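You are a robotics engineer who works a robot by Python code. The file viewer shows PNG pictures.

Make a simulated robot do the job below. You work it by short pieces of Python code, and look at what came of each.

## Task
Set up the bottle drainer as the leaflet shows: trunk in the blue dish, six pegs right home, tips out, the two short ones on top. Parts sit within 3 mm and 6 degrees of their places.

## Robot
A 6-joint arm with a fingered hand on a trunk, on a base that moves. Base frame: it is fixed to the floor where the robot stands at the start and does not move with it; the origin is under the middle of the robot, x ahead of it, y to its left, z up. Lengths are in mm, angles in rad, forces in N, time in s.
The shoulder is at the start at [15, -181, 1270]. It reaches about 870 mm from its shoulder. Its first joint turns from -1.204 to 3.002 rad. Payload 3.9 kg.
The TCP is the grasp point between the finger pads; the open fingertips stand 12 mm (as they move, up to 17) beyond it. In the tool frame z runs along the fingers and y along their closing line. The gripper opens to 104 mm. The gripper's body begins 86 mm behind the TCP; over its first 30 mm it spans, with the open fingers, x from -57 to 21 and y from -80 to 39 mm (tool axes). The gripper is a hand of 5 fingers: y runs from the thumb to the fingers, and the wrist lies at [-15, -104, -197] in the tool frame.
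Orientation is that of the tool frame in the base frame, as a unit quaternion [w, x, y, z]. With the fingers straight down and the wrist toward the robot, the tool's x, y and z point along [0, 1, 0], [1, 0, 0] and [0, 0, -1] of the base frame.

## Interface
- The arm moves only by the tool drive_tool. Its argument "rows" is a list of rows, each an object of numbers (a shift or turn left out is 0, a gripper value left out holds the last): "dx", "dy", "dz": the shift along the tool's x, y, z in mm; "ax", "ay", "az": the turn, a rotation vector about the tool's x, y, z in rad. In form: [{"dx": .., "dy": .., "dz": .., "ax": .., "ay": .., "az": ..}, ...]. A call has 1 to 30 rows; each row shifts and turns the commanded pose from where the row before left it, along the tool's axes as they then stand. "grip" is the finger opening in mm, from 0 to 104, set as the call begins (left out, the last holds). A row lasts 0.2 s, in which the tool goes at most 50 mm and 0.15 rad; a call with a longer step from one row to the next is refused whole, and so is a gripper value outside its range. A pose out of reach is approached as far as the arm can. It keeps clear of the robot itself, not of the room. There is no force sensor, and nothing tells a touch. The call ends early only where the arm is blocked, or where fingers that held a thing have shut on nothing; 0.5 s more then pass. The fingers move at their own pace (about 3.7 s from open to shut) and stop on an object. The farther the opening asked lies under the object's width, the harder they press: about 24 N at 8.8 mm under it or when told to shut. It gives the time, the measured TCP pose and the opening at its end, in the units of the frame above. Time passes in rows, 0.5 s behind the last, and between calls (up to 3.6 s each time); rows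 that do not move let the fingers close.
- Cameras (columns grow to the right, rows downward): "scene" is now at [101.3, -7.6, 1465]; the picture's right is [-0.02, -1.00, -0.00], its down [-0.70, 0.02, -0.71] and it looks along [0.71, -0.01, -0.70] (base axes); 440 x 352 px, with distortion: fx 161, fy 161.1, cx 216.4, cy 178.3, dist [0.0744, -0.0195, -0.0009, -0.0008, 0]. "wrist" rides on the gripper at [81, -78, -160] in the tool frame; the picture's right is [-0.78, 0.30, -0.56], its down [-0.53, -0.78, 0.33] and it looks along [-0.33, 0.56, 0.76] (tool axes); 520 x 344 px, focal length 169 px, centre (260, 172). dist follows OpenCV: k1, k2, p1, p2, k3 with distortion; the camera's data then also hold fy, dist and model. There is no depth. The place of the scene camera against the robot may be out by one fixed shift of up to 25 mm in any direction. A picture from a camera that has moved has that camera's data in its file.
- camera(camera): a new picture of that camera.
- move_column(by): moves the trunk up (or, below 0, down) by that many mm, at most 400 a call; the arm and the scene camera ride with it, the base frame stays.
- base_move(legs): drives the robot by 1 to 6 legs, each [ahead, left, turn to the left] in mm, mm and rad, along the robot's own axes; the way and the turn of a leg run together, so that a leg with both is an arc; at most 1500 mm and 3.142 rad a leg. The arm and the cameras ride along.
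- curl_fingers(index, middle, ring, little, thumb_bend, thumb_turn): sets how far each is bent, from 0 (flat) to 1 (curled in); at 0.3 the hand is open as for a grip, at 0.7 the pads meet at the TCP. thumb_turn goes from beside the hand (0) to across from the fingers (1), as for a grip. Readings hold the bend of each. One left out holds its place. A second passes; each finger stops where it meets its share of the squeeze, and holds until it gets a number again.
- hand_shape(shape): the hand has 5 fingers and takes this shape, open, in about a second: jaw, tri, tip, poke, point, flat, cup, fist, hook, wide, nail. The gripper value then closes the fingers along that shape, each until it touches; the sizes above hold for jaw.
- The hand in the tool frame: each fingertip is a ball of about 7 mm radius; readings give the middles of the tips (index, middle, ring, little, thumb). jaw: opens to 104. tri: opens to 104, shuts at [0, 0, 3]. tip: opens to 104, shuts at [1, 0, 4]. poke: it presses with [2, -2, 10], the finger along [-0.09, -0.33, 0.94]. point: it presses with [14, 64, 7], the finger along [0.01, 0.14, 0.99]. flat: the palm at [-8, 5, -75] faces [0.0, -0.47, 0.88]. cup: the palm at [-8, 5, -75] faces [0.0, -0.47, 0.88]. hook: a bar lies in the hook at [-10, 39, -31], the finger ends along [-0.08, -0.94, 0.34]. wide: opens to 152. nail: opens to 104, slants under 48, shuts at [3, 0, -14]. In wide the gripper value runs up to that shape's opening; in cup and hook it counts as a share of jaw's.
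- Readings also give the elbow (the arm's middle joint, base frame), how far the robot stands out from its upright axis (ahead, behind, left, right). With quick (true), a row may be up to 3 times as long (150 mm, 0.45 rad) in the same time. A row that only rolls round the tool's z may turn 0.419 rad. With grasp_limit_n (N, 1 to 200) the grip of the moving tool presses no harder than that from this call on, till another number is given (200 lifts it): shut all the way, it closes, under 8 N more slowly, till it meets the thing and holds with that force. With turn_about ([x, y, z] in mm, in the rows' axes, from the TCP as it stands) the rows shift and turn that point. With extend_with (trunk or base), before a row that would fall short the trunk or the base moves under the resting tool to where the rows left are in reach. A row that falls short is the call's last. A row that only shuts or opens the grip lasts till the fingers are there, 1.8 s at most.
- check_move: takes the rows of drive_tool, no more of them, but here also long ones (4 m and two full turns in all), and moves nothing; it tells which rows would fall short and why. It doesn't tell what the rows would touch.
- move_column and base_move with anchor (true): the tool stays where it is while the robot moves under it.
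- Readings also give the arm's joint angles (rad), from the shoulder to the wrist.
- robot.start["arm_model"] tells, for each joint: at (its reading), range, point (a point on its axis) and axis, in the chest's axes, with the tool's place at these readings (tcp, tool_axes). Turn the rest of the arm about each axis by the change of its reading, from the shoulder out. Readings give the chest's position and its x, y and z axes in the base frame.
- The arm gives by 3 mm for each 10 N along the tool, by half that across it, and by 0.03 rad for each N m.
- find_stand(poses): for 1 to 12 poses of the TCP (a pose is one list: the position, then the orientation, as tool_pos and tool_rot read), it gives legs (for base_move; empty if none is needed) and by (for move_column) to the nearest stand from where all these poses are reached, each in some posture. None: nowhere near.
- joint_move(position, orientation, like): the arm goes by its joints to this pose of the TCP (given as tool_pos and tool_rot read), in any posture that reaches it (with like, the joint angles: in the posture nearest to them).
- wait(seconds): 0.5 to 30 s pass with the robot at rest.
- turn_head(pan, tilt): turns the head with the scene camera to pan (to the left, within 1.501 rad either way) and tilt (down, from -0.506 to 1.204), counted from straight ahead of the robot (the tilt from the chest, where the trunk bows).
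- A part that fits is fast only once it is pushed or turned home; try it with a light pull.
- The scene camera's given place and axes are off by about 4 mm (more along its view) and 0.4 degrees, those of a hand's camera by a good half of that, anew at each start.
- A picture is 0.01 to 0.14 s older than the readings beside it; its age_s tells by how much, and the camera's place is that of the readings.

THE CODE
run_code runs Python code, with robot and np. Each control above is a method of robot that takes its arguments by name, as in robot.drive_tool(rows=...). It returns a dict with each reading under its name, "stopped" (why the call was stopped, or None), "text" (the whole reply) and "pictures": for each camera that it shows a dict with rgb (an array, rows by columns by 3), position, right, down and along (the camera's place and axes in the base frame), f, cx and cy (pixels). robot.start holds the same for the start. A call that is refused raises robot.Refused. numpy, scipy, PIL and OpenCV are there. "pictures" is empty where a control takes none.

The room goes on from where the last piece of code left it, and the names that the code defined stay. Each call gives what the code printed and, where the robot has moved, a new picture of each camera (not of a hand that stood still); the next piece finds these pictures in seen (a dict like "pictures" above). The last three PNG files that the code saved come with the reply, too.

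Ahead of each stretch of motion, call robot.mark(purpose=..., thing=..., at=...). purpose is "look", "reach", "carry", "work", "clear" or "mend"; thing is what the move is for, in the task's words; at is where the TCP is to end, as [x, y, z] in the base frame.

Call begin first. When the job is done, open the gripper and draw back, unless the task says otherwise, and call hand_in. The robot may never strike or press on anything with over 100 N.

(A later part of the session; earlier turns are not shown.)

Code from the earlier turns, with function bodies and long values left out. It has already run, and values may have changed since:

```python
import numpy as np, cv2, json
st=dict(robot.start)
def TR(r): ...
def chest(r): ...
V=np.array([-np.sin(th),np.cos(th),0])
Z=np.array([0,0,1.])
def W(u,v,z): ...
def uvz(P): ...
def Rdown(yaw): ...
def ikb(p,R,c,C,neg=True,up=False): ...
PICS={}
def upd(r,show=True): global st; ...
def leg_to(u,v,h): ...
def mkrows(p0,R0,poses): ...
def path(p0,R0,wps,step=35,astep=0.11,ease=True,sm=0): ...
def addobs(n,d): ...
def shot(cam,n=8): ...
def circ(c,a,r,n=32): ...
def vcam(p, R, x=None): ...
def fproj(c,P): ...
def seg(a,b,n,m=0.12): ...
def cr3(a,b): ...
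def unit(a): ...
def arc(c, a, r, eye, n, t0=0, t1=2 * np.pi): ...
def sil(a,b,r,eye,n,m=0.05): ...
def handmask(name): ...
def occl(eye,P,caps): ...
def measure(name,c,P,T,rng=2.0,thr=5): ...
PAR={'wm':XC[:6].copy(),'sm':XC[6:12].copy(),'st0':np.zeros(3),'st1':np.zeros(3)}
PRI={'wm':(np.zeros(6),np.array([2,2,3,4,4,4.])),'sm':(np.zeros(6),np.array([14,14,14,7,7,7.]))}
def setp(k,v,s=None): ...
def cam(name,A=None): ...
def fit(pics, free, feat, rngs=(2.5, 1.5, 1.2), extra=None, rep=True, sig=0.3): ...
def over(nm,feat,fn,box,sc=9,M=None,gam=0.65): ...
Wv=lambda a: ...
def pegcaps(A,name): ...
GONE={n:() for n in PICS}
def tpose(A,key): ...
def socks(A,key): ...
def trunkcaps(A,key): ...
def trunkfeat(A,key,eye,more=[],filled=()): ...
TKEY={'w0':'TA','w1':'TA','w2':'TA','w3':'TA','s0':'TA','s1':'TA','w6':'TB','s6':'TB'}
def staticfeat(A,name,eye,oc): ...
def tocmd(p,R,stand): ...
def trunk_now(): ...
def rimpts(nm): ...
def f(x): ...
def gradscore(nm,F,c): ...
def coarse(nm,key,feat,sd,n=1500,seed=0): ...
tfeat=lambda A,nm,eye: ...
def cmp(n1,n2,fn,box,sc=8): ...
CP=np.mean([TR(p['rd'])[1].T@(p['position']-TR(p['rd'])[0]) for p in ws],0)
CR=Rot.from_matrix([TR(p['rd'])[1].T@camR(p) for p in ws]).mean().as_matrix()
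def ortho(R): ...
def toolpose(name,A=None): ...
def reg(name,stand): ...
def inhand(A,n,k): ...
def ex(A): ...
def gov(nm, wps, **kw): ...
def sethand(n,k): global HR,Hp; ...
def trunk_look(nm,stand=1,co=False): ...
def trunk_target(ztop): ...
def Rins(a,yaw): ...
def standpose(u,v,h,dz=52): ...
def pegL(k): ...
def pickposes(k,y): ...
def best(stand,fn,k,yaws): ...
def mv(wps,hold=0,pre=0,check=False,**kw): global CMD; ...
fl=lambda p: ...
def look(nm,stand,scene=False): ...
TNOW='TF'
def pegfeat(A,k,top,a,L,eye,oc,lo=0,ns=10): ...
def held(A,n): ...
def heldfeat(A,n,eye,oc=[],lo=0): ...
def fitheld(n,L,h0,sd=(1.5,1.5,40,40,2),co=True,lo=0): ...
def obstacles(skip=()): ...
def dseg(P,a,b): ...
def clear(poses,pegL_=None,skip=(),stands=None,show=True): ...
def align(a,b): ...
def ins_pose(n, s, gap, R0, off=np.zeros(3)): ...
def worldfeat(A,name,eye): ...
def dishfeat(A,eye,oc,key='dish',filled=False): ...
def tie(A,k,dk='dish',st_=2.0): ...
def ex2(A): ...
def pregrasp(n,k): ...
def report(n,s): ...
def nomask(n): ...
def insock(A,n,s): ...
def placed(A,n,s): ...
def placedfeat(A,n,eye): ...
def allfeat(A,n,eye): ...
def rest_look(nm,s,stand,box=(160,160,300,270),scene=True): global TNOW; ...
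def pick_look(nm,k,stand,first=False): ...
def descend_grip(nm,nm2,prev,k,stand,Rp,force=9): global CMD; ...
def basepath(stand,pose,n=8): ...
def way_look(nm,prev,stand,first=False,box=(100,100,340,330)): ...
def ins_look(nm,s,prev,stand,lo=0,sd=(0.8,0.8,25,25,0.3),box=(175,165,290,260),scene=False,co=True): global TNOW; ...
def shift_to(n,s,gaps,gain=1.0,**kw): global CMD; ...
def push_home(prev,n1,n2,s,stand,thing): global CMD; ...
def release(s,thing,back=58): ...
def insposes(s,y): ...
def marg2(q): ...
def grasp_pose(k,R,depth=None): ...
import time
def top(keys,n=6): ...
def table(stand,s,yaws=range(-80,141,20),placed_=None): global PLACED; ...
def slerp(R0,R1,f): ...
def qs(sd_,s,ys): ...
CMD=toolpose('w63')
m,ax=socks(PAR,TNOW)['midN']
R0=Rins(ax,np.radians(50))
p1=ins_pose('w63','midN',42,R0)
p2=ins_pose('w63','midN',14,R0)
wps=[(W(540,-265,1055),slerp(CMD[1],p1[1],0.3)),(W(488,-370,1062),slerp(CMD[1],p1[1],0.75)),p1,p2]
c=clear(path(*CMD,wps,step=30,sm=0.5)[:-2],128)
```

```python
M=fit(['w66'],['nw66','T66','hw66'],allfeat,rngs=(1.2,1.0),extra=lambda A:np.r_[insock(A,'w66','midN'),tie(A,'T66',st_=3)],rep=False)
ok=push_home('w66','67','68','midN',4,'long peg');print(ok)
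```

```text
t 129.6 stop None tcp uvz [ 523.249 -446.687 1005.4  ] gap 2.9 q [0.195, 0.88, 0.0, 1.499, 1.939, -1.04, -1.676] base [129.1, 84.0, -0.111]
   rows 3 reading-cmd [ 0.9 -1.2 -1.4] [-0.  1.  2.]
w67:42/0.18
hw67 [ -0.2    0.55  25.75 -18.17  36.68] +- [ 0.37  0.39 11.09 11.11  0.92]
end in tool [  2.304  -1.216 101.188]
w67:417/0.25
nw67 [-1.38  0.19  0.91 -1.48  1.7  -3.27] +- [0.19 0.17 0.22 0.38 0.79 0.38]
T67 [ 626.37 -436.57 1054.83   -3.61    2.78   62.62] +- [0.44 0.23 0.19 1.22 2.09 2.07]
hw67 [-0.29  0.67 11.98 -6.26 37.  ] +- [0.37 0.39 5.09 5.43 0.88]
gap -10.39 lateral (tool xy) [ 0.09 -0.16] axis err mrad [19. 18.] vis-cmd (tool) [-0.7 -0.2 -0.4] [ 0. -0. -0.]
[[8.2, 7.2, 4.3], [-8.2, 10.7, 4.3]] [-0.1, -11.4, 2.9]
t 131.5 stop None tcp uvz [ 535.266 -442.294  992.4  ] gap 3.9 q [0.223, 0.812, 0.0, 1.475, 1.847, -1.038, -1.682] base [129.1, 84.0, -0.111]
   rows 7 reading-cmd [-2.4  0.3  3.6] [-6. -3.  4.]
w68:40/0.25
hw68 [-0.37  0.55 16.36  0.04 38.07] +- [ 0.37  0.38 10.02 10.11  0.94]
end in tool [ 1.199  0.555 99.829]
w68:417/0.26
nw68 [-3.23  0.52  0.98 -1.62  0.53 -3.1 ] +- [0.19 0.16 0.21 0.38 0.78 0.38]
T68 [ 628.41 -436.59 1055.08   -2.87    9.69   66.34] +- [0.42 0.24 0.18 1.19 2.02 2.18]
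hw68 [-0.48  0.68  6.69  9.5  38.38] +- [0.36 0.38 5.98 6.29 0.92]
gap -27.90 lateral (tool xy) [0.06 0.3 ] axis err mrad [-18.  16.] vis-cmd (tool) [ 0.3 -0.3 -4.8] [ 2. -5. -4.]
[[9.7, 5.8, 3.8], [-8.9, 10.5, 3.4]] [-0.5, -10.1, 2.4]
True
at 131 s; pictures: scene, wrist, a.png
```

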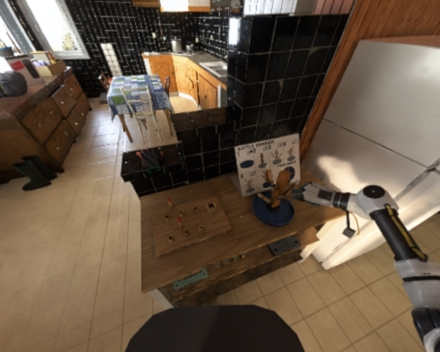

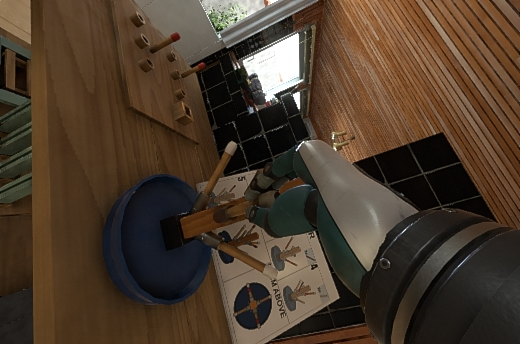

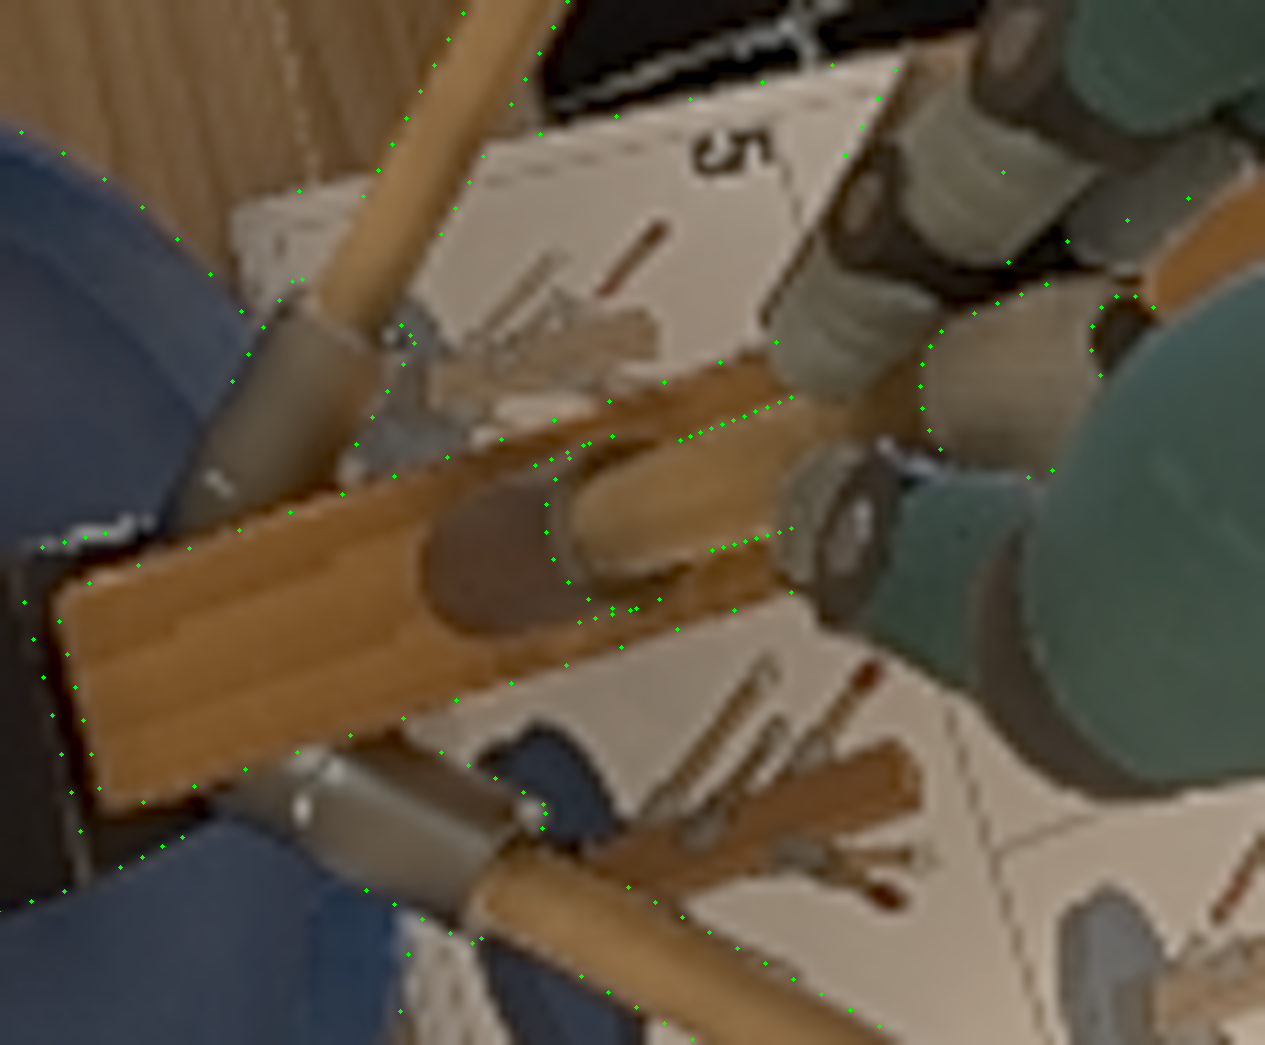

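```python
release('midN','long peg',66)
n=rest_look('69','midN',4)
```

```text
t 133.2 stop None tcp uvz [ 535.987 -443.767  988.9  ] gap 35.4 q [0.223, 0.806, 0.0, 1.475, 1.841, -1.038, -1.681] base [129.1, 84.0, -0.111]
   rows 4 reading-cmd [-0.1 -1.  -1.9] [-5.  2.  0.]
t 135.0 stop None tcp uvz [ 495.065 -447.279 1039.8  ] gap 35.4 q [0.045, 1.091, 0.0, 1.655, 2.119, -0.88, -1.669] base [129.1, 84.0, -0.111]
   rows 4 reading-cmd [ 0.6 -1.9 -2.1] [-5.  2.  0.]
w69:446/0.22
nw69 [-1.51  0.72  1.83 -1.66 -0.35 -0.87] +- [0.21 0.19 0.24 0.38 0.77 0.39]
T69 [ 626.58 -436.93 1054.86   -1.7     1.75   73.84] +- [0.39 0.23 0.19 1.14 1.63 2.18]
pmidN [ 25.65 -16.7   43.37] +- [2.08 3.08 9.59]
at 135 s; pictures: scene, wrist, a.png
```

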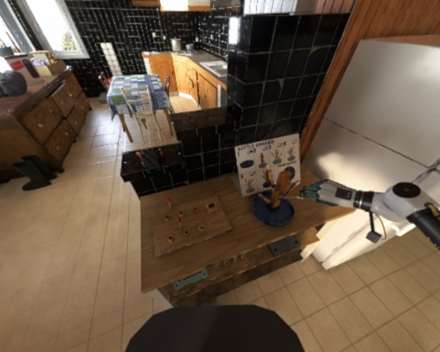

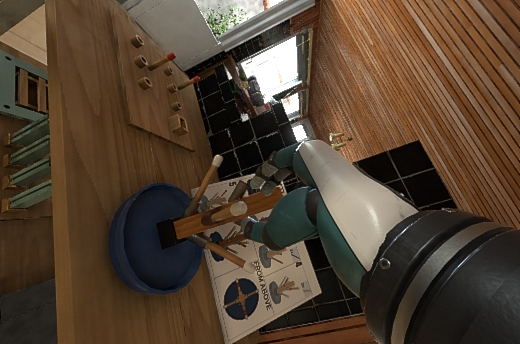

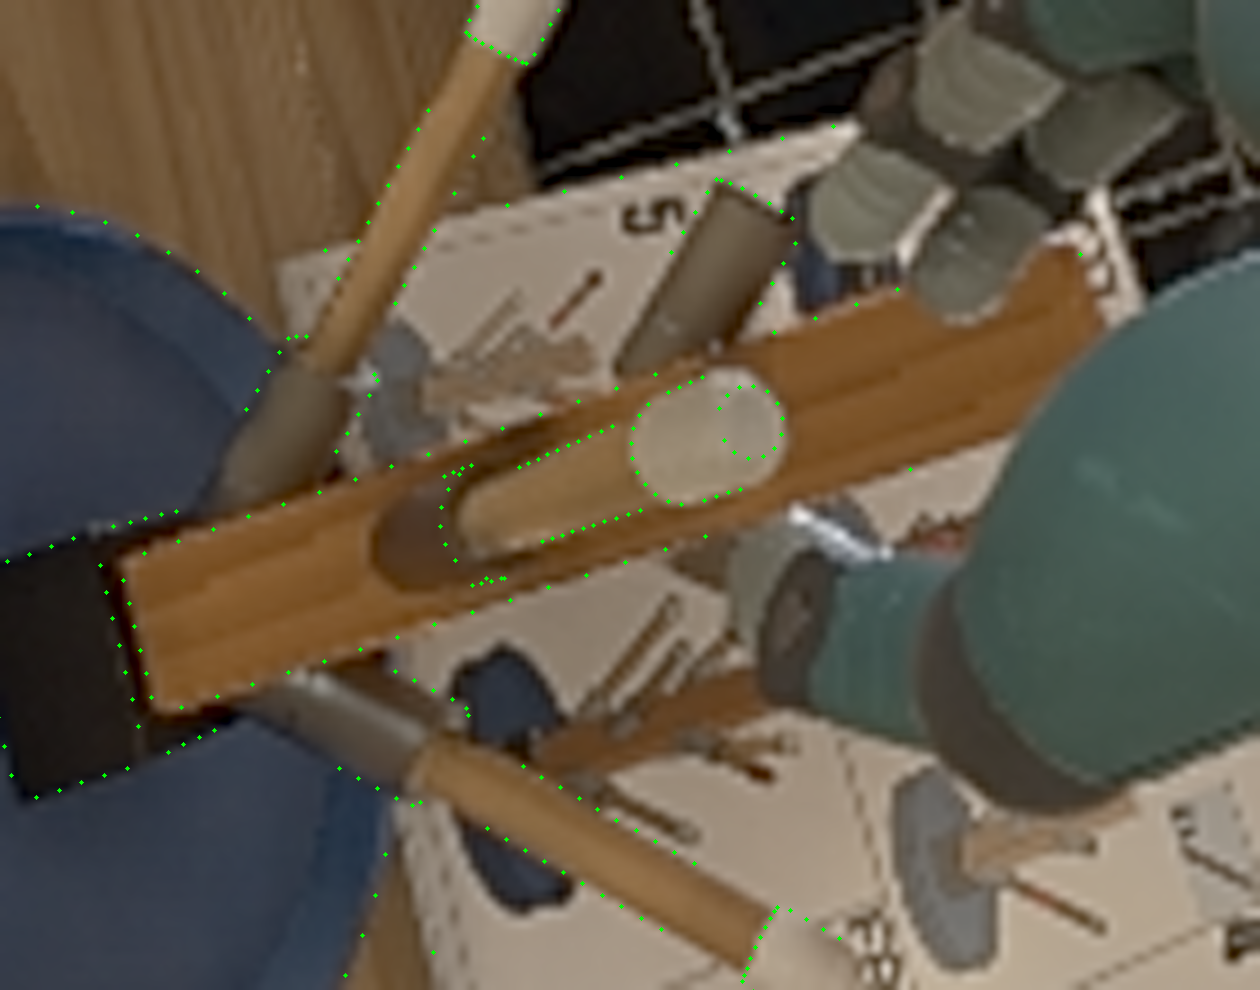

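```python
def wproj(pose,P):
    p,R=pose;c=p+R@CP;Rc=R@CR;d=Rc.T@(P-c);return np.round([260+169*d[0]/d[2],172+169*d[1]/d[2],d[2]])
SK=socks(PAR,TNOW);CMD=toolpose('w69')
for pos,y in[((605,-189,990),33),((600,-170,1000),30),((590,-170,1010),25),((600,-170,1000),15)]:
    pose=(W(*pos),Rdown(np.radians(y)));print(pos,y,uvz(pose[0]+pose[1]@CP).round(),[wproj(pose,SK[s][0]+SK[s][1]*100) for s in('midN','midF')])
    P,ss=basepath((146,52,0.17),pose);clear(P,None,stands=ss);print(uvz(P[-1][0]).round())
```

```text
(605, -189, 990) 33 [ 496. -164. 1150.] [array([378., 607., 110.]), array([405., 299., 252.])]
clear [((90, 7, 15), 'S2'), ((139, 0, 7), 'plowL'), ((146, 7, 16), 'S1'), ((168, 0, 12), 'trunk'), ((177, 0, 10), 'topL')] margins [0.2 0.2 0.2 0.2 0.2 0.2 0.2 0.2]
[669.  48. 990.]
(600, -170, 1000) 30 [ 493. -139. 1160.] [array([385., 562., 129.]), array([402., 294., 271.])]
clear [((100, 6, 15), 'S2'), ((160, 7, 16), 'S1'), ((161, 0, 7), 'plowL'), ((192, 0, 15), 'table'), ((194, 0, 12), 'trunk')] margins [0.16 0.16 0.16 0.16 0.16 0.16 0.16 0.16]
[ 656.   63. 1000.]
(590, -170, 1010) 25 [ 486. -130. 1170.] [array([382., 483., 159.]), array([393., 271., 300.])]
clear [((110, 7, 16), 'S2'), ((164, 0, 5), 'plowL'), ((173, 7, 16), 'S1'), ((202, 0, 15), 'table'), ((209, 0, 10), 'topL')] margins [0.14 0.14 0.14 0.14 0.14 0.14 0.14 0.14]
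[ 647.   58. 1010.]
(600, -170, 1000) 15 [ 504. -112. 1160.] [array([403., 438., 178.]), array([393., 245., 311.])]
clear [((99, 6, 15), 'S2'), ((155, 0, 5), 'plowL'), ((159, 7, 16), 'S1'), ((192, 0, 15), 'table'), ((203, 0, 5), 'topL')] margins [0.17 0.17 0.17 0.17 0.17 0.17 0.17 0.17]
[ 656.   63. 1000.]
at 135 s; pictures: none, as the robot has not moved
```

```python
Rp=Rdown(np.radians(62));g=grasp_pose('S2',Rp);print(uvz(g[0]))
Ri=Rdown(np.radians(35));wps=[(W(480,-385,1062),slerp(CMD[1],Ri,0.15)),(W(525,-255,1040),slerp(CMD[1],Ri,0.65)),(W(608,-180,975),Ri)]
c=clear(path(*CMD,wps,sm=0.5));P,ss=basepath((146,52,0.17),wps[-1]);c2=clear(P,None,stands=ss);print(leg_to(146,52,0.17))
assert c[0]>15 and c[1]>0.15 and c2[0]>40
robot.mark(purpose='reach',thing='short peg',at=fl(g[0]))
mv(wps,sm=0.5)
upd(robot.base_move(legs=[[0,0,leg_to(146,52,0.17)[2]]]));CMD=TR(st)
wps=[(g[0]+Z*58,Rp)];c=clear(path(*CMD,wps));assert c[0]>12 and c[1]>0.15
mv(wps,step=25,hold=1)
n=pick_look('70','S2',5,first=True)
```

```text
[670.844  57.178 858.51 ]
clear [((26, 0, 17), 'pmidN'), ((88, 0, 16), 'trunk'), ((110, 7, 16), 'plowL'), ((116, 0, 16), 'topL'), ((127, 0, 16), 'midN')] margins [0.52 0.44 0.46 0.42 0.37 0.34 0.36 0.29 0.24 0.22 0.22]
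clear [((74, 6, 15), 'S2'), ((137, 7, 16), 'S1'), ((140, 0, 10), 'plowL'), ((164, 0, 12), 'trunk'), ((167, 0, 15), 'table')] margins [0.22 0.22 0.22 0.22 0.22 0.22 0.22 0.22]
[3.0916485618258784, -4.412003732621282, 0.48171286397934787]
t 137.7 stop None tcp uvz [ 610.069 -180.961  977.6  ] gap 35.5 q [0.445, -0.187, 0.0, 1.684, 0.319, -1.693, -0.768] base [129.1, 84.0, -0.111]
   rows 11 reading-cmd [ 2.1 -1.   2.6] [ 4. -1. -1.]
t 139.4 stop None tcp uvz [668.688  61.01  977.5  ] gap 35.5 q [0.445, -0.187, 0.0, 1.684, 0.318, -1.693, -0.77] base [129.5, 83.8, 0.366]
clear [((22, 2, 16), 'S2'), ((104, 2, 5), 'S1'), ((109, 2, 16), 'table'), ((238, 2, 19), 'plowL'), ((243, 2, 5), 'wall')] margins [0.27 0.32 0.33]
t 140.8 stop None tcp uvz [670.242  56.612 917.2  ] gap 35.5 q [0.396, -0.161, 0.0, 1.557, 0.333, -1.529, -0.827] base [129.5, 83.8, 0.366]
   rows 5 reading-cmd [-0.6 -0.6  0.7] [-4.  1. -1.]
w70:137/0.19
nw70 [ 0.01  0.09  0.69  1.53 -1.34 -0.13] +- [0.59 0.59 0.19 0.92 0.9  1.6 ]
st5 [0.35 2.34 1.46] +- [0.63 1.07 1.79]
peg in tool [-0.351 -0.409 60.395] [-0.002 -0.003 -1.   ] vis-cmd [ 0.6  0.8 -0.6] [[8.9, 24.8, 3.8], [-8.0, 23.8, 4.5], [-24.7, -6.4, -54.9], [-36.1, -9.4, -61.8], [-0.3, -24.2, 3.1]]
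at 141 s; pictures: scene, wrist, a.png
```

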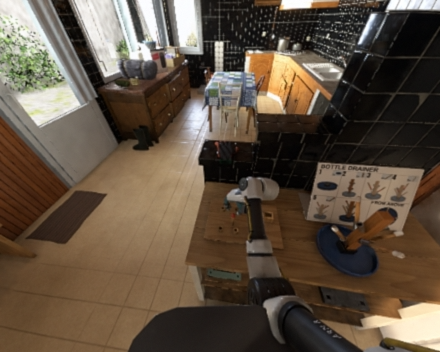

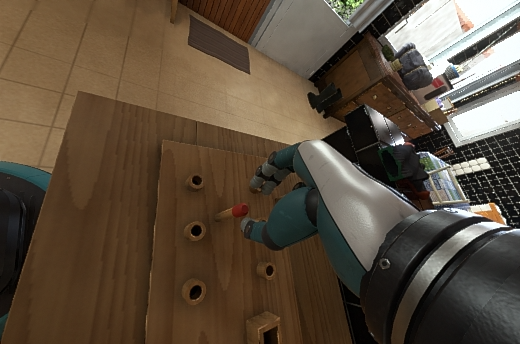

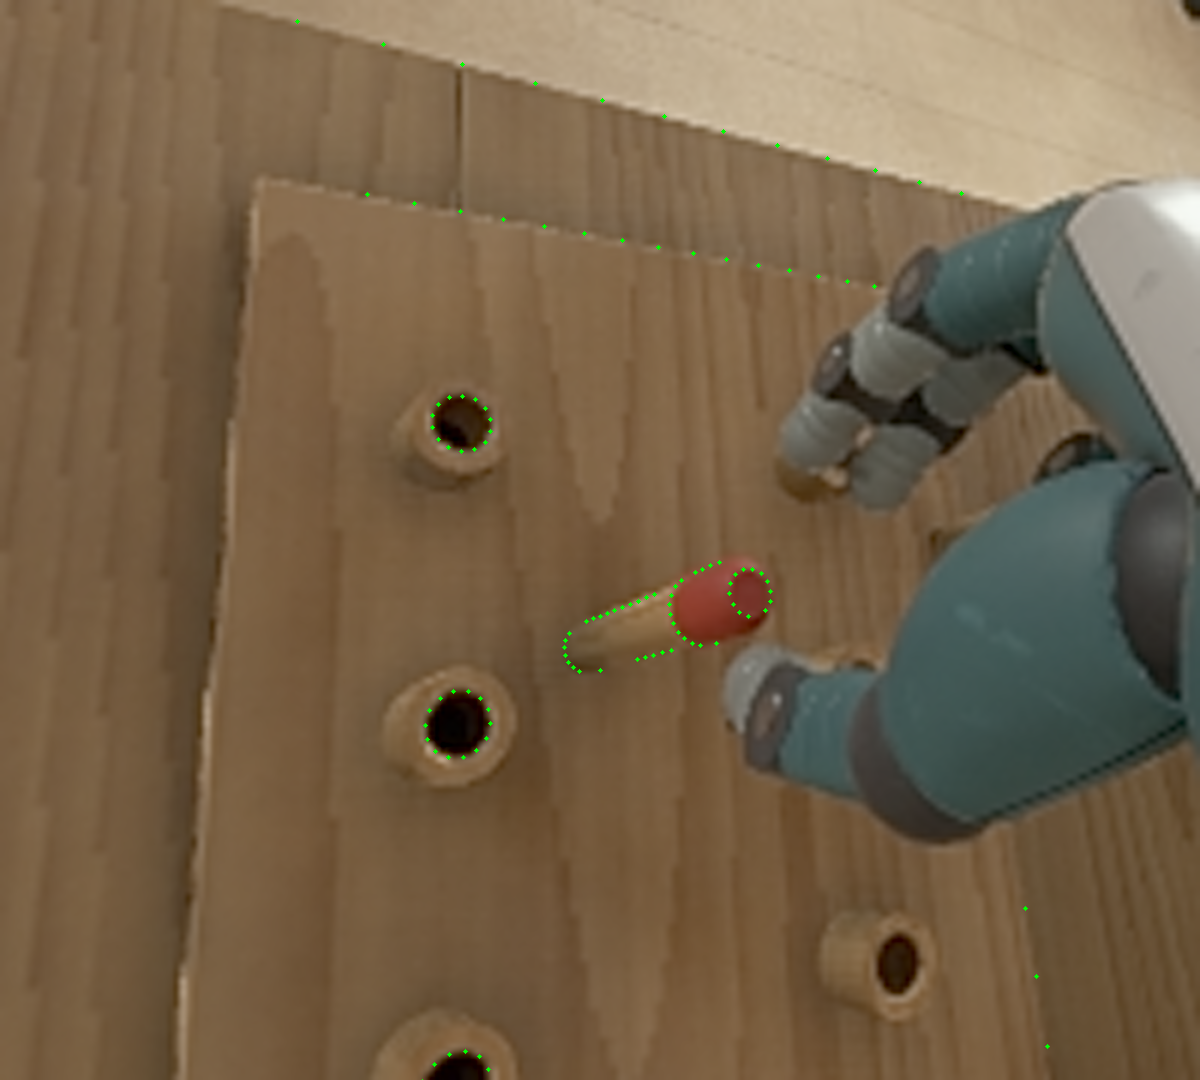

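```python
n=descend_grip('71','72','w70','S2',5,Rp,force=11)
d0=pregrasp(n,'S2');GONE_NOW=('L4','L1','L3','L2','S2');GONE[n]=GONE_NOW
M=fitheld(n,pegL('S2'),[-1,0.4,0,0,d0],sd=(2,2,30,30,0.4),lo=0);over(n,allfeat,'a.png',(190,160,300,250),10)
```

```text
t 142.1 stop None tcp uvz [669.244  57.223 858.3  ] gap 25.2 q [0.367, -0.141, 0.0, 1.417, 0.363, -1.367, -0.894] base [129.5, 83.8, 0.366]
   rows 5 reading-cmd [-1.6  0.  -0.2] [ 4. -3. -1.]
w71:104/0.16
nw71 [-2.06 -2.7   0.55  1.32 -1.9  -0.37] +- [0.1  0.09 0.16 0.93 1.09 0.93]
peg in tool [-0.597  0.864  3.237] [-0.005  0.003 -1.   ] vis-cmd [-0.2 -0.4  0.2] [[8.3, 19.3, 4.0], [-8.9, 20.2, 2.8], [-24.8, -7.1, -56.1], [-35.6, -7.3, -61.8], [0.0, -19.6, 3.0]]
t 143.9 stop None tcp uvz [669.362  57.301 858.4  ] gap 6.3 q [0.367, -0.141, 0.0, 1.417, 0.363, -1.368, -0.894] base [129.5, 83.8, 0.366]
w72:92/0.18
nw72 [-2.13 -2.5   0.77  0.29 -1.78 -0.37] +- [0.11 0.1  0.16 0.97 1.09 0.95]
peg in tool [-0.749  0.594  3.555] [-0.005  0.002 -1.   ] vis-cmd [-0.   0.3  0.3] [[9.7, 5.5, 2.6], [-7.2, 12.2, 3.1], [-25.1, -7.8, -61.6], [-36.0, -6.5, -66.1], [1.0, -10.3, 3.8]]
pre-grasp top in tool [ -0.905   0.645 -26.445] [-0.005  0.002 -1.   ]
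w72:43/0.15
hw72 [ -1.95   1.77  48.43 -15.17  30.5 ] +- [0.25 0.26 4.79 4.86 0.39]
end in tool [ 1.104  0.812 67.031]
at 144 s; pictures: scene, wrist, a.png
```

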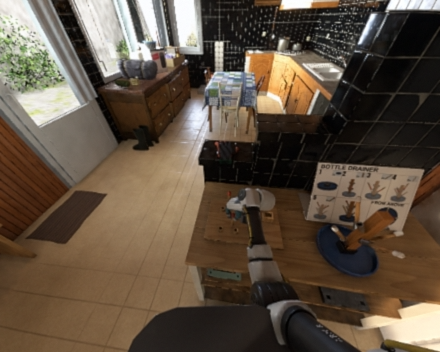

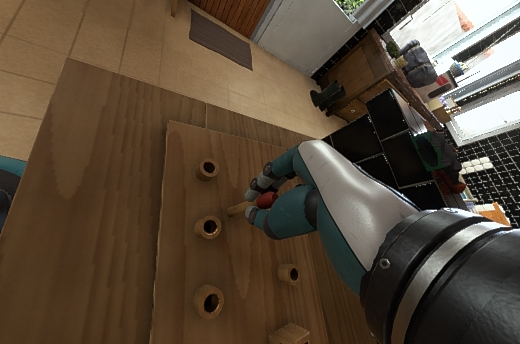

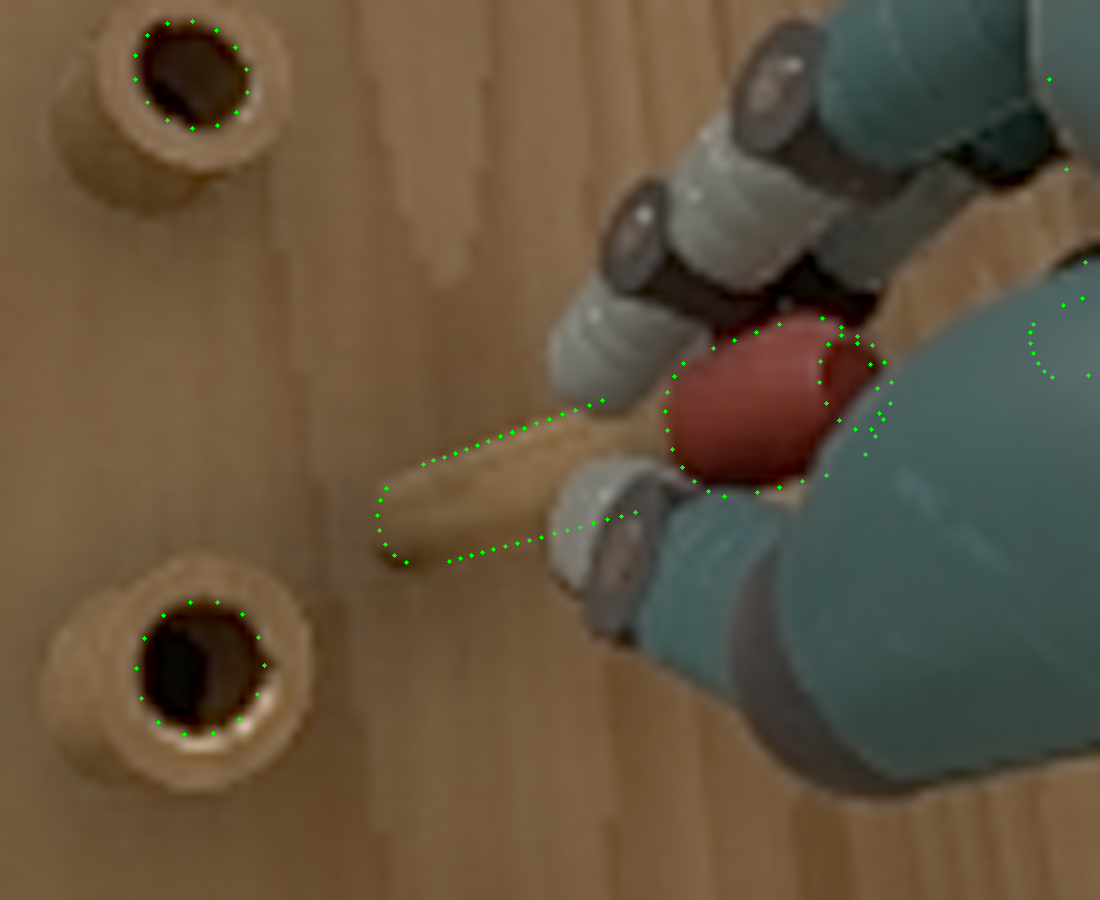

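```python
CMD=toolpose('w72');m,ax=socks(PAR,TNOW)['topR'];TKEY['w72']=TNOW
for y in(-60,-50,-40):
    R0=Rins(ax,np.radians(y));P=[ins_pose('w72','topR',g_,R0) for g_ in(35,14,-34)];print(y,[uvz(p[0]).round() for p in P]);clear(P,None,skip=('topR',))
R0=Rins(ax,np.radians(-52));p1=ins_pose('w72','topR',32,R0);p2=ins_pose('w72','topR',14,R0)
for via in([(600,-150,1070),(545,-370,1125),(560,-500,1115)],[(620,-150,1090),(600,-370,1160),(615,-520,1140)]):
    wps=[(CMD[0]+Z*70,CMD[1])]+[(W(*v_),slerp(CMD[1],p1[1],f)) for v_,f in zip(via,(0.35,0.75,0.95))]+[p1,p2]
    P=path(*CMD,wps,sm=0.5);print(len(P));clear(P[2:-1],99)
```

```text
-60 [array([ 636., -545., 1074.]), array([ 635., -532., 1057.]), array([ 632., -502., 1020.])]
clear [((18, 2, 17), 'trunk'), ((36, 2, 16), 'plowR'), ((77, 2, 17), 'topL'), ((82, 2, 15), 'pmidF'), ((84, 2, 17), 'pmidN')] margins [0.28 0.39 0.41]
-50 [array([ 635., -545., 1074.]), array([ 634., -532., 1058.]), array([ 632., -501., 1021.])]
clear [((20, 2, 17), 'trunk'), ((37, 2, 16), 'plowR'), ((78, 2, 17), 'topL'), ((80, 2, 15), 'pmidF'), ((82, 2, 17), 'pmidN')] margins [0.31 0.38 0.36]
-40 [array([ 635., -545., 1074.]), array([ 634., -532., 1058.]), array([ 631., -501., 1021.])]
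clear [((22, 2, 17), 'trunk'), ((39, 2, 16), 'plowR'), ((78, 2, 17), 'topL'), ((79, 2, 15), 'pmidF'), ((80, 2, 17), 'pmidN')] margins [0.28 0.35 0.33]
25
clear [((17, 21, 25), 'topR'), ((26, 20, 25), 'trunk'), ((44, 18, 25), 'pmidN'), ((58, 21, 25), 'plowR'), ((69, 0, 25), 'table')] margins [ 0.33  0.29  0.27  0.26  0.27  0.31  0.33  0.3   0.3  -1.   -1.   -1.
 -1.   -1.   -1.   -1.   -1.   -1.   -1.   -1.    0.18  0.37]
26
clear [((19, 22, 25), 'topR'), ((26, 19, 25), 'trunk'), ((59, 22, 25), 'plowR'), ((68, 0, 25), 'table'), ((80, 22, 25), 'topL')] margins [ 0.34  0.29  0.26  0.24  0.24  0.26  0.3   0.36  0.37  0.39  0.2  -1.
 -1.   -1.   -1.   -1.   -1.   -1.   -1.   -1.    0.19  0.31  0.38]
at 144 s; pictures: none, as the robot has not moved
```

```python
rng=np.random.default_rng(0);res=[];t0=time.time()
def mkw(x):
    vs=[(W(x[0],-160,x[1]),Rins(unit(Z+(ax-Z)*x[2]),np.radians(x[3]))),(W(x[4],-370,x[5]),Rins(unit(Z+(ax-Z)*x[6]),np.radians(x[7]))),(W(x[8],-510,x[9]),Rins(unit(Z+(ax-Z)*x[10]),np.radians(x[11])))]
    return [(CMD[0]+Z*70,CMD[1])]+vs+[p1,p2]
def score(x):
    P=path(*CMD,mkw(x),sm=0.5);c,m_=clear(P[2:-3],99,show=False);return min(m_,0.3)+min(c-38,0)*0.02-len(P)*0.01,c,m_,len(P)
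x=np.array([690,1050,0.2,15,700,1125,0.5,-25,670,1125,0.9,-48.]);b=score(x);print(b)
sg=np.array([15,15,.1,6]*3)
while time.time()-t0<45:
    y=x+sg*rng.normal(size=12)*(rng.random(12)<0.4);y[2::4]=np.clip(y[2::4],0.02,1.1);s_=score(y)
    if s_[0]>b[0]: x,b=y,s_
print(x.round(2),b);wps=mkw(x);P=path(*CMD,wps,sm=0.5);clear(P[2:-1],99);mv(wps,sm=0.5,check=True)
print(np.round([ikb(p,R,*chest(st)) for p,R in P[::2]],2))
```

```text
(-0.23000000000000004, 24, 0.324249131282325, 25)
[ 703.44 1092.03    0.19   12.45  701.8  1154.14    0.37  -27.07  690.68
 1153.61    0.9   -37.72] (0.04999999999999999, 38, 0.3308028586547471, 25)
clear [((19, 21, 25), 'topR'), ((29, 20, 25), 'trunk'), ((59, 21, 25), 'plowR'), ((69, 0, 25), 'table'), ((76, 16, 25), 'pmidF')] margins [0.35 0.34 0.33 0.33 0.33 0.33 0.34 0.34 0.35 0.39 0.42 0.44 0.46 0.45
 0.4  0.36 0.36 0.4  0.35 0.35 0.35 0.35]
25 every row is in reach

[[ 0.35 -0.07  0.    1.58  0.43 -1.5  -0.84]
 [ 0.37 -0.05  0.    1.75  0.44 -1.66 -0.71]
 [ 0.36  0.09  0.    1.88  0.5  -1.67 -0.45]
 [ 0.37  0.26  0.    1.97  0.57 -1.68 -0.17]
 [ 0.39  0.43  0.    2.01  0.63 -1.67  0.1 ]
 [ 0.41  0.62  0.    2.01  0.71 -1.65  0.35]
 [ 0.39  0.82  0.    1.96  0.8  -1.59  0.56]
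 [ 0.38  0.99  0.    1.87  0.89 -1.55  0.73]
 [ 0.41  1.1   0.    1.74  0.94 -1.54  0.83]
 [ 0.51  1.14  0.    1.4   1.12 -1.51  0.68]
 [ 0.91  1.05  0.    0.87  0.99 -1.65  0.41]
 [ 0.74  1.09  0.    0.85  1.04 -1.6   0.49]
 [ 0.54  1.12  0.    0.92  1.14 -1.52  0.6 ]]
at 144 s; pictures: scene, wrist
```

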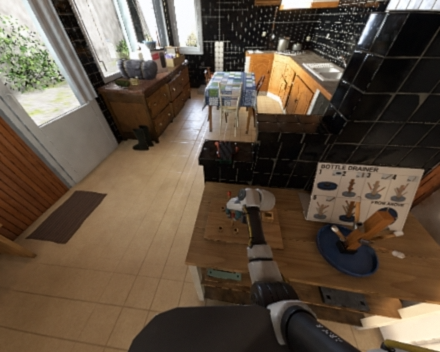

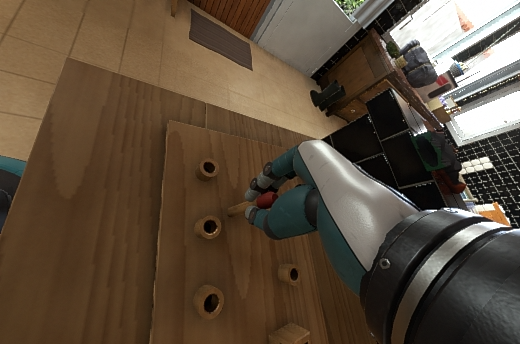

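```python
wps[3]=(wps[3][0]-V*14-Z*6,wps[3][1]);VIA=list(wps[1:4])
P=path(*CMD,wps,sm=0.5);c=clear(P[2:-3],99);assert c[0]>30 and c[1]>0.2
robot.mark(purpose='carry',thing='short peg',at=fl(m+ax*67))
mv(wps,sm=0.5,hold=1)
g=ins_look('73','topR','w72',5,sd=(1.2,1.2,45,45,0.4),scene=True)
```

```text
clear [((46, 19, 25), 'trunk'), ((70, 0, 25), 'table'), ((72, 16, 25), 'pmidF'), ((77, 19, 25), 'topR'), ((107, 15, 25), 'topL')] margins [0.35 0.34 0.33 0.33 0.33 0.33 0.34 0.34 0.36 0.39 0.42 0.45 0.46 0.44
 0.39 0.36 0.36 0.41 0.31 0.23]
t 150.1 stop None tcp uvz [ 636.022 -533.921 1055.2  ] gap 4.8 q [0.52, 1.126, 0.0, 0.962, 1.152, -1.529, 0.628] base [129.5, 83.8, 0.366]
   rows 26 reading-cmd [ 1.6 -1.9 -2.3] [7. 4. 2.]
w73:46/0.27
hw73 [ -2.3    2.07   4.06 -51.62  30.66] +- [0.23 0.24 3.28 3.31 0.38]
end in tool [-2.043 -1.171 66.877]
w73:301/0.34
nw73 [-0.43 -2.14  1.27 -3.68  5.02  0.88] +- [0.24 0.3  0.23 1.   0.88 0.61]
T73 [ 625.73 -436.67 1054.77   -1.01   -1.86   79.86] +- [0.26 0.34 0.28 1.59 1.36 1.4 ]
hw73 [ -2.3    2.07   4.06 -51.62  30.66] +- [0.23 0.24 3.28 3.31 0.38]
gap 12.99 lateral (tool xy) [-1.05 -0.41] axis err mrad [-48. -47.] vis-cmd (tool) [2.3 2.  1.5] [11. -4.  1.]
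[[8.1, 6.1, 3.7], [-9.1, 10.8, 3.4]] [0.3, -10.1, 2.6]
at 150 s; pictures: scene, wrist, a.png
```

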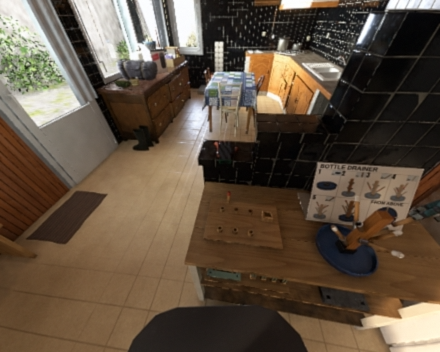

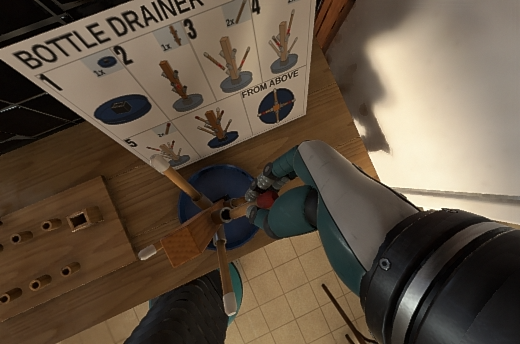

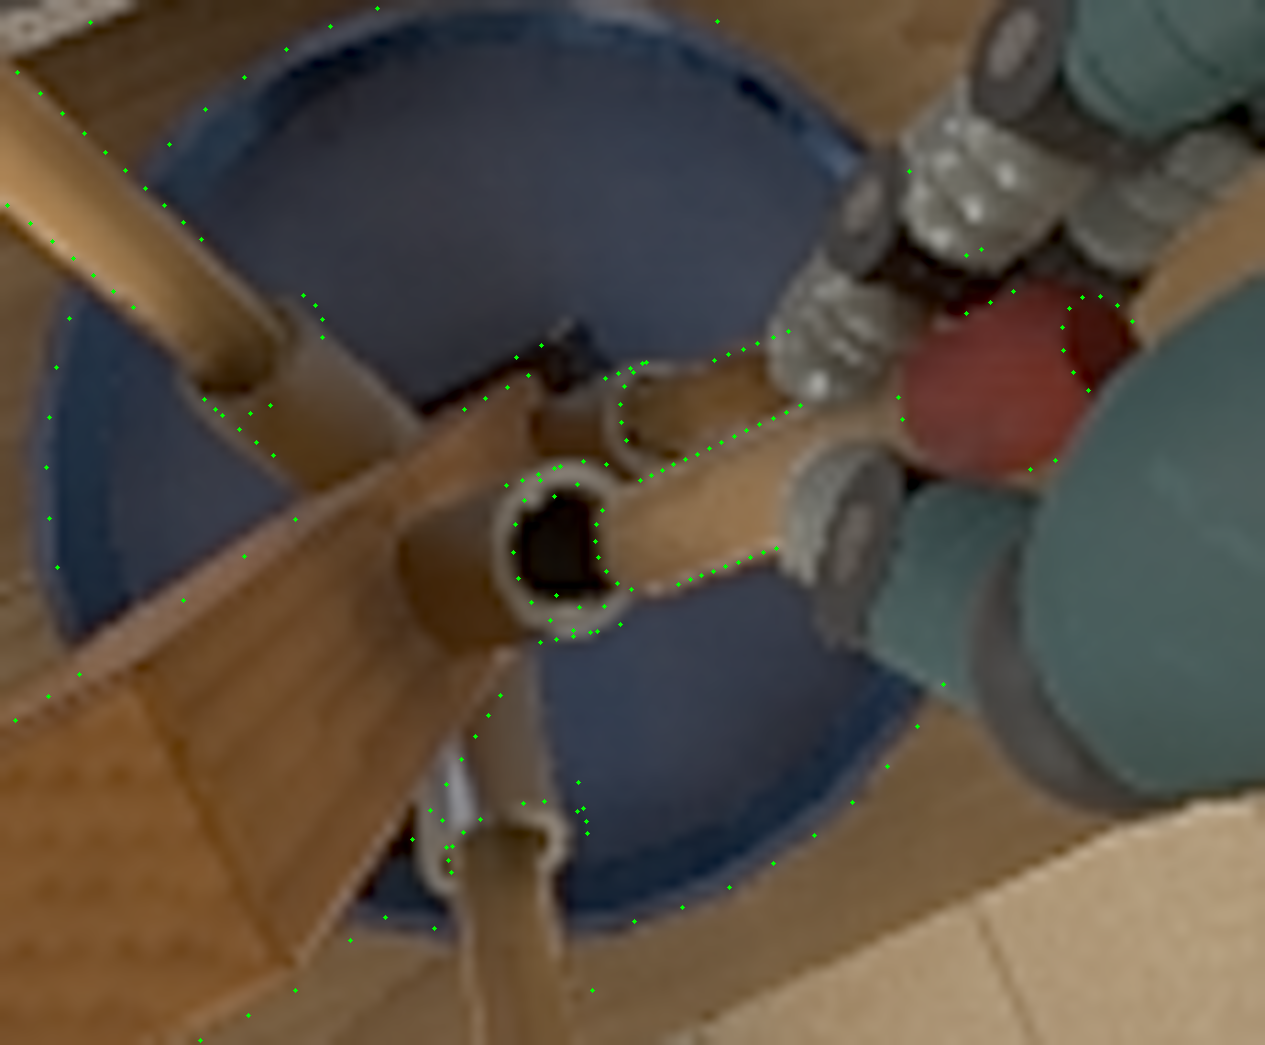

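```python
print(PRI['nw73'],PRI['st5'],PICS['w73'].get('age_s'))
over('w73',allfeat,'b.png',(0,0,400,344),4)
```

```text
(array([0., 0., 0., 0., 0., 0.]), array([0.6, 0.6, 0.6, 1.8, 1.8, 1.8])) (array([0., 0., 0.]), array([3., 3., 4.])) 0.126
at 150 s; pictures: b.png
```

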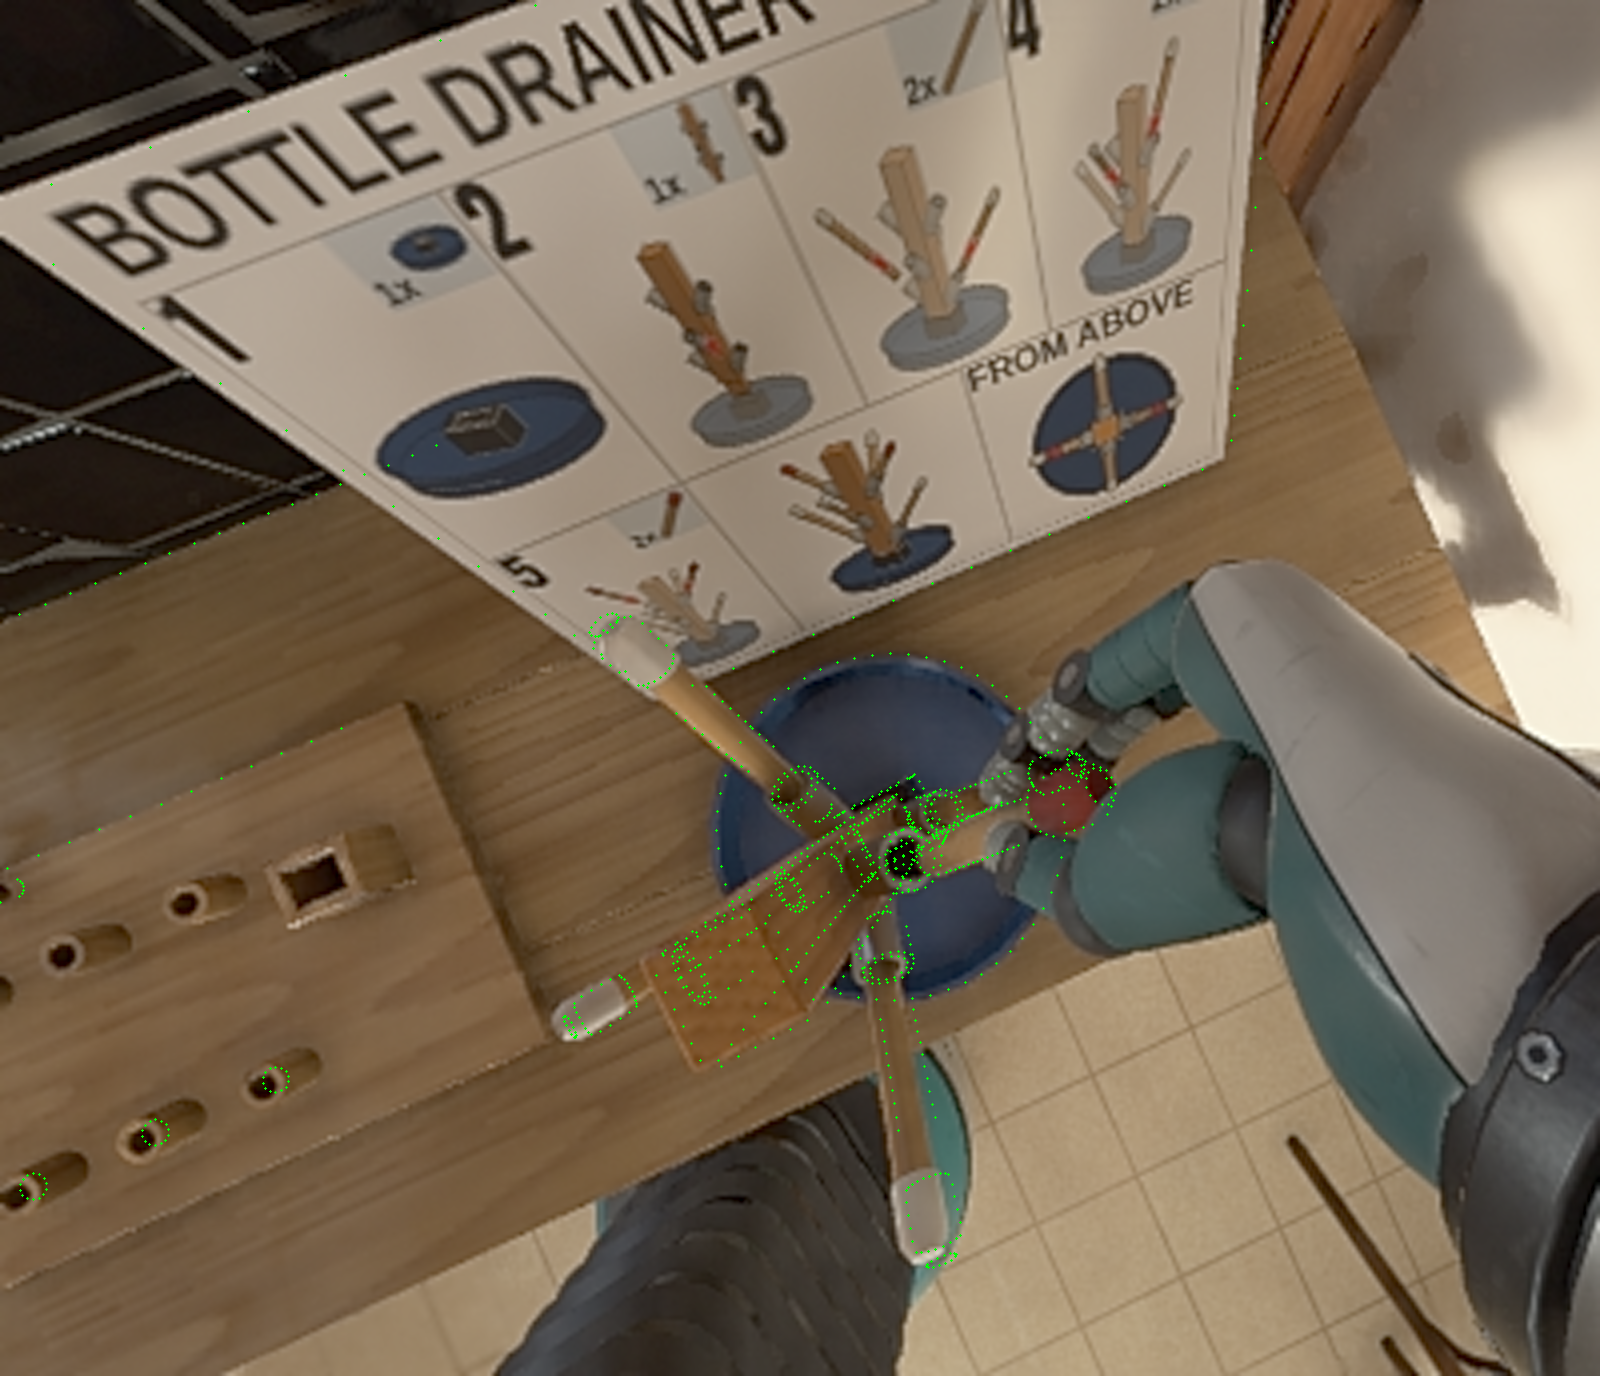

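```python
n='w73';setp('T73',PAR['T69'],[1,1,.3,4,4,6]);setp('nw73',np.zeros(6),[2.5,2.5,2.5,6,6,6])
print(coarse(n,'nw73',worldfeat,[3,3,3,6,6,6],2400),PAR['nw73'])
fit([n],['nw73'],worldfeat,rngs=(3,2,1.2),rep=2)
setp('pmidF',[29,0,35],[6,25,25]);setp('pmidN',[29,0,35],[6,25,25])
M=fit([n],['nw73','T73','hw73'],allfeat,rngs=(1.5,1.2,1.0),extra=lambda A:tie(A,'T73',st_=3),rep=2);report(n,'topR')
fit(['w59','w63','w69','w73'],['pmidF','pmidN'],allfeat,rngs=(2,1.5,1.0,1.0),rep=2)
over('w73',allfeat,'b.png',(0,0,400,344),4);over(n,allfeat,'a.png',(175,165,290,260),11,M)
```

```text
1.9125172738141696 [ 0.38  -0.078  2.195  2.181  6.791  0.691]
w73:201/0.36
nw73 [-0.92 -2.66 -0.17 -4.07  3.58 -0.81] +- [0.15 0.16 0.2  0.94 0.84 0.56]
w73:351/0.23
nw73 [-2.33 -5.03 -0.14 -7.62 -3.57 -2.11] +- [0.21 0.37 0.19 1.14 0.81 0.63]
T73 [ 625.53 -437.44 1055.44   -0.17   -3.58   71.73] +- [0.23 0.38 0.21 1.42 1.18 1.01]
hw73 [ -2.3    2.07   4.06 -51.62  30.66] +- [0.23 0.24 3.28 3.31 0.38]
gap 12.41 lateral (tool xy) [-3.91  1.19] axis err mrad [-51. -40.] vis-cmd (tool) [-1.4  2.7  1.4] [ 2. -1. -0.]
w59:508/0.31 w63:472/0.20 w69:449/0.23 w73:365/0.21
pmidF [28.9   1.57 36.13] +- [0.24 0.81 1.99]
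pmidN [ 28.73 -17.11  29.28] +- [0.12 0.73 1.17]
at 150 s; pictures: b.png, a.png
```

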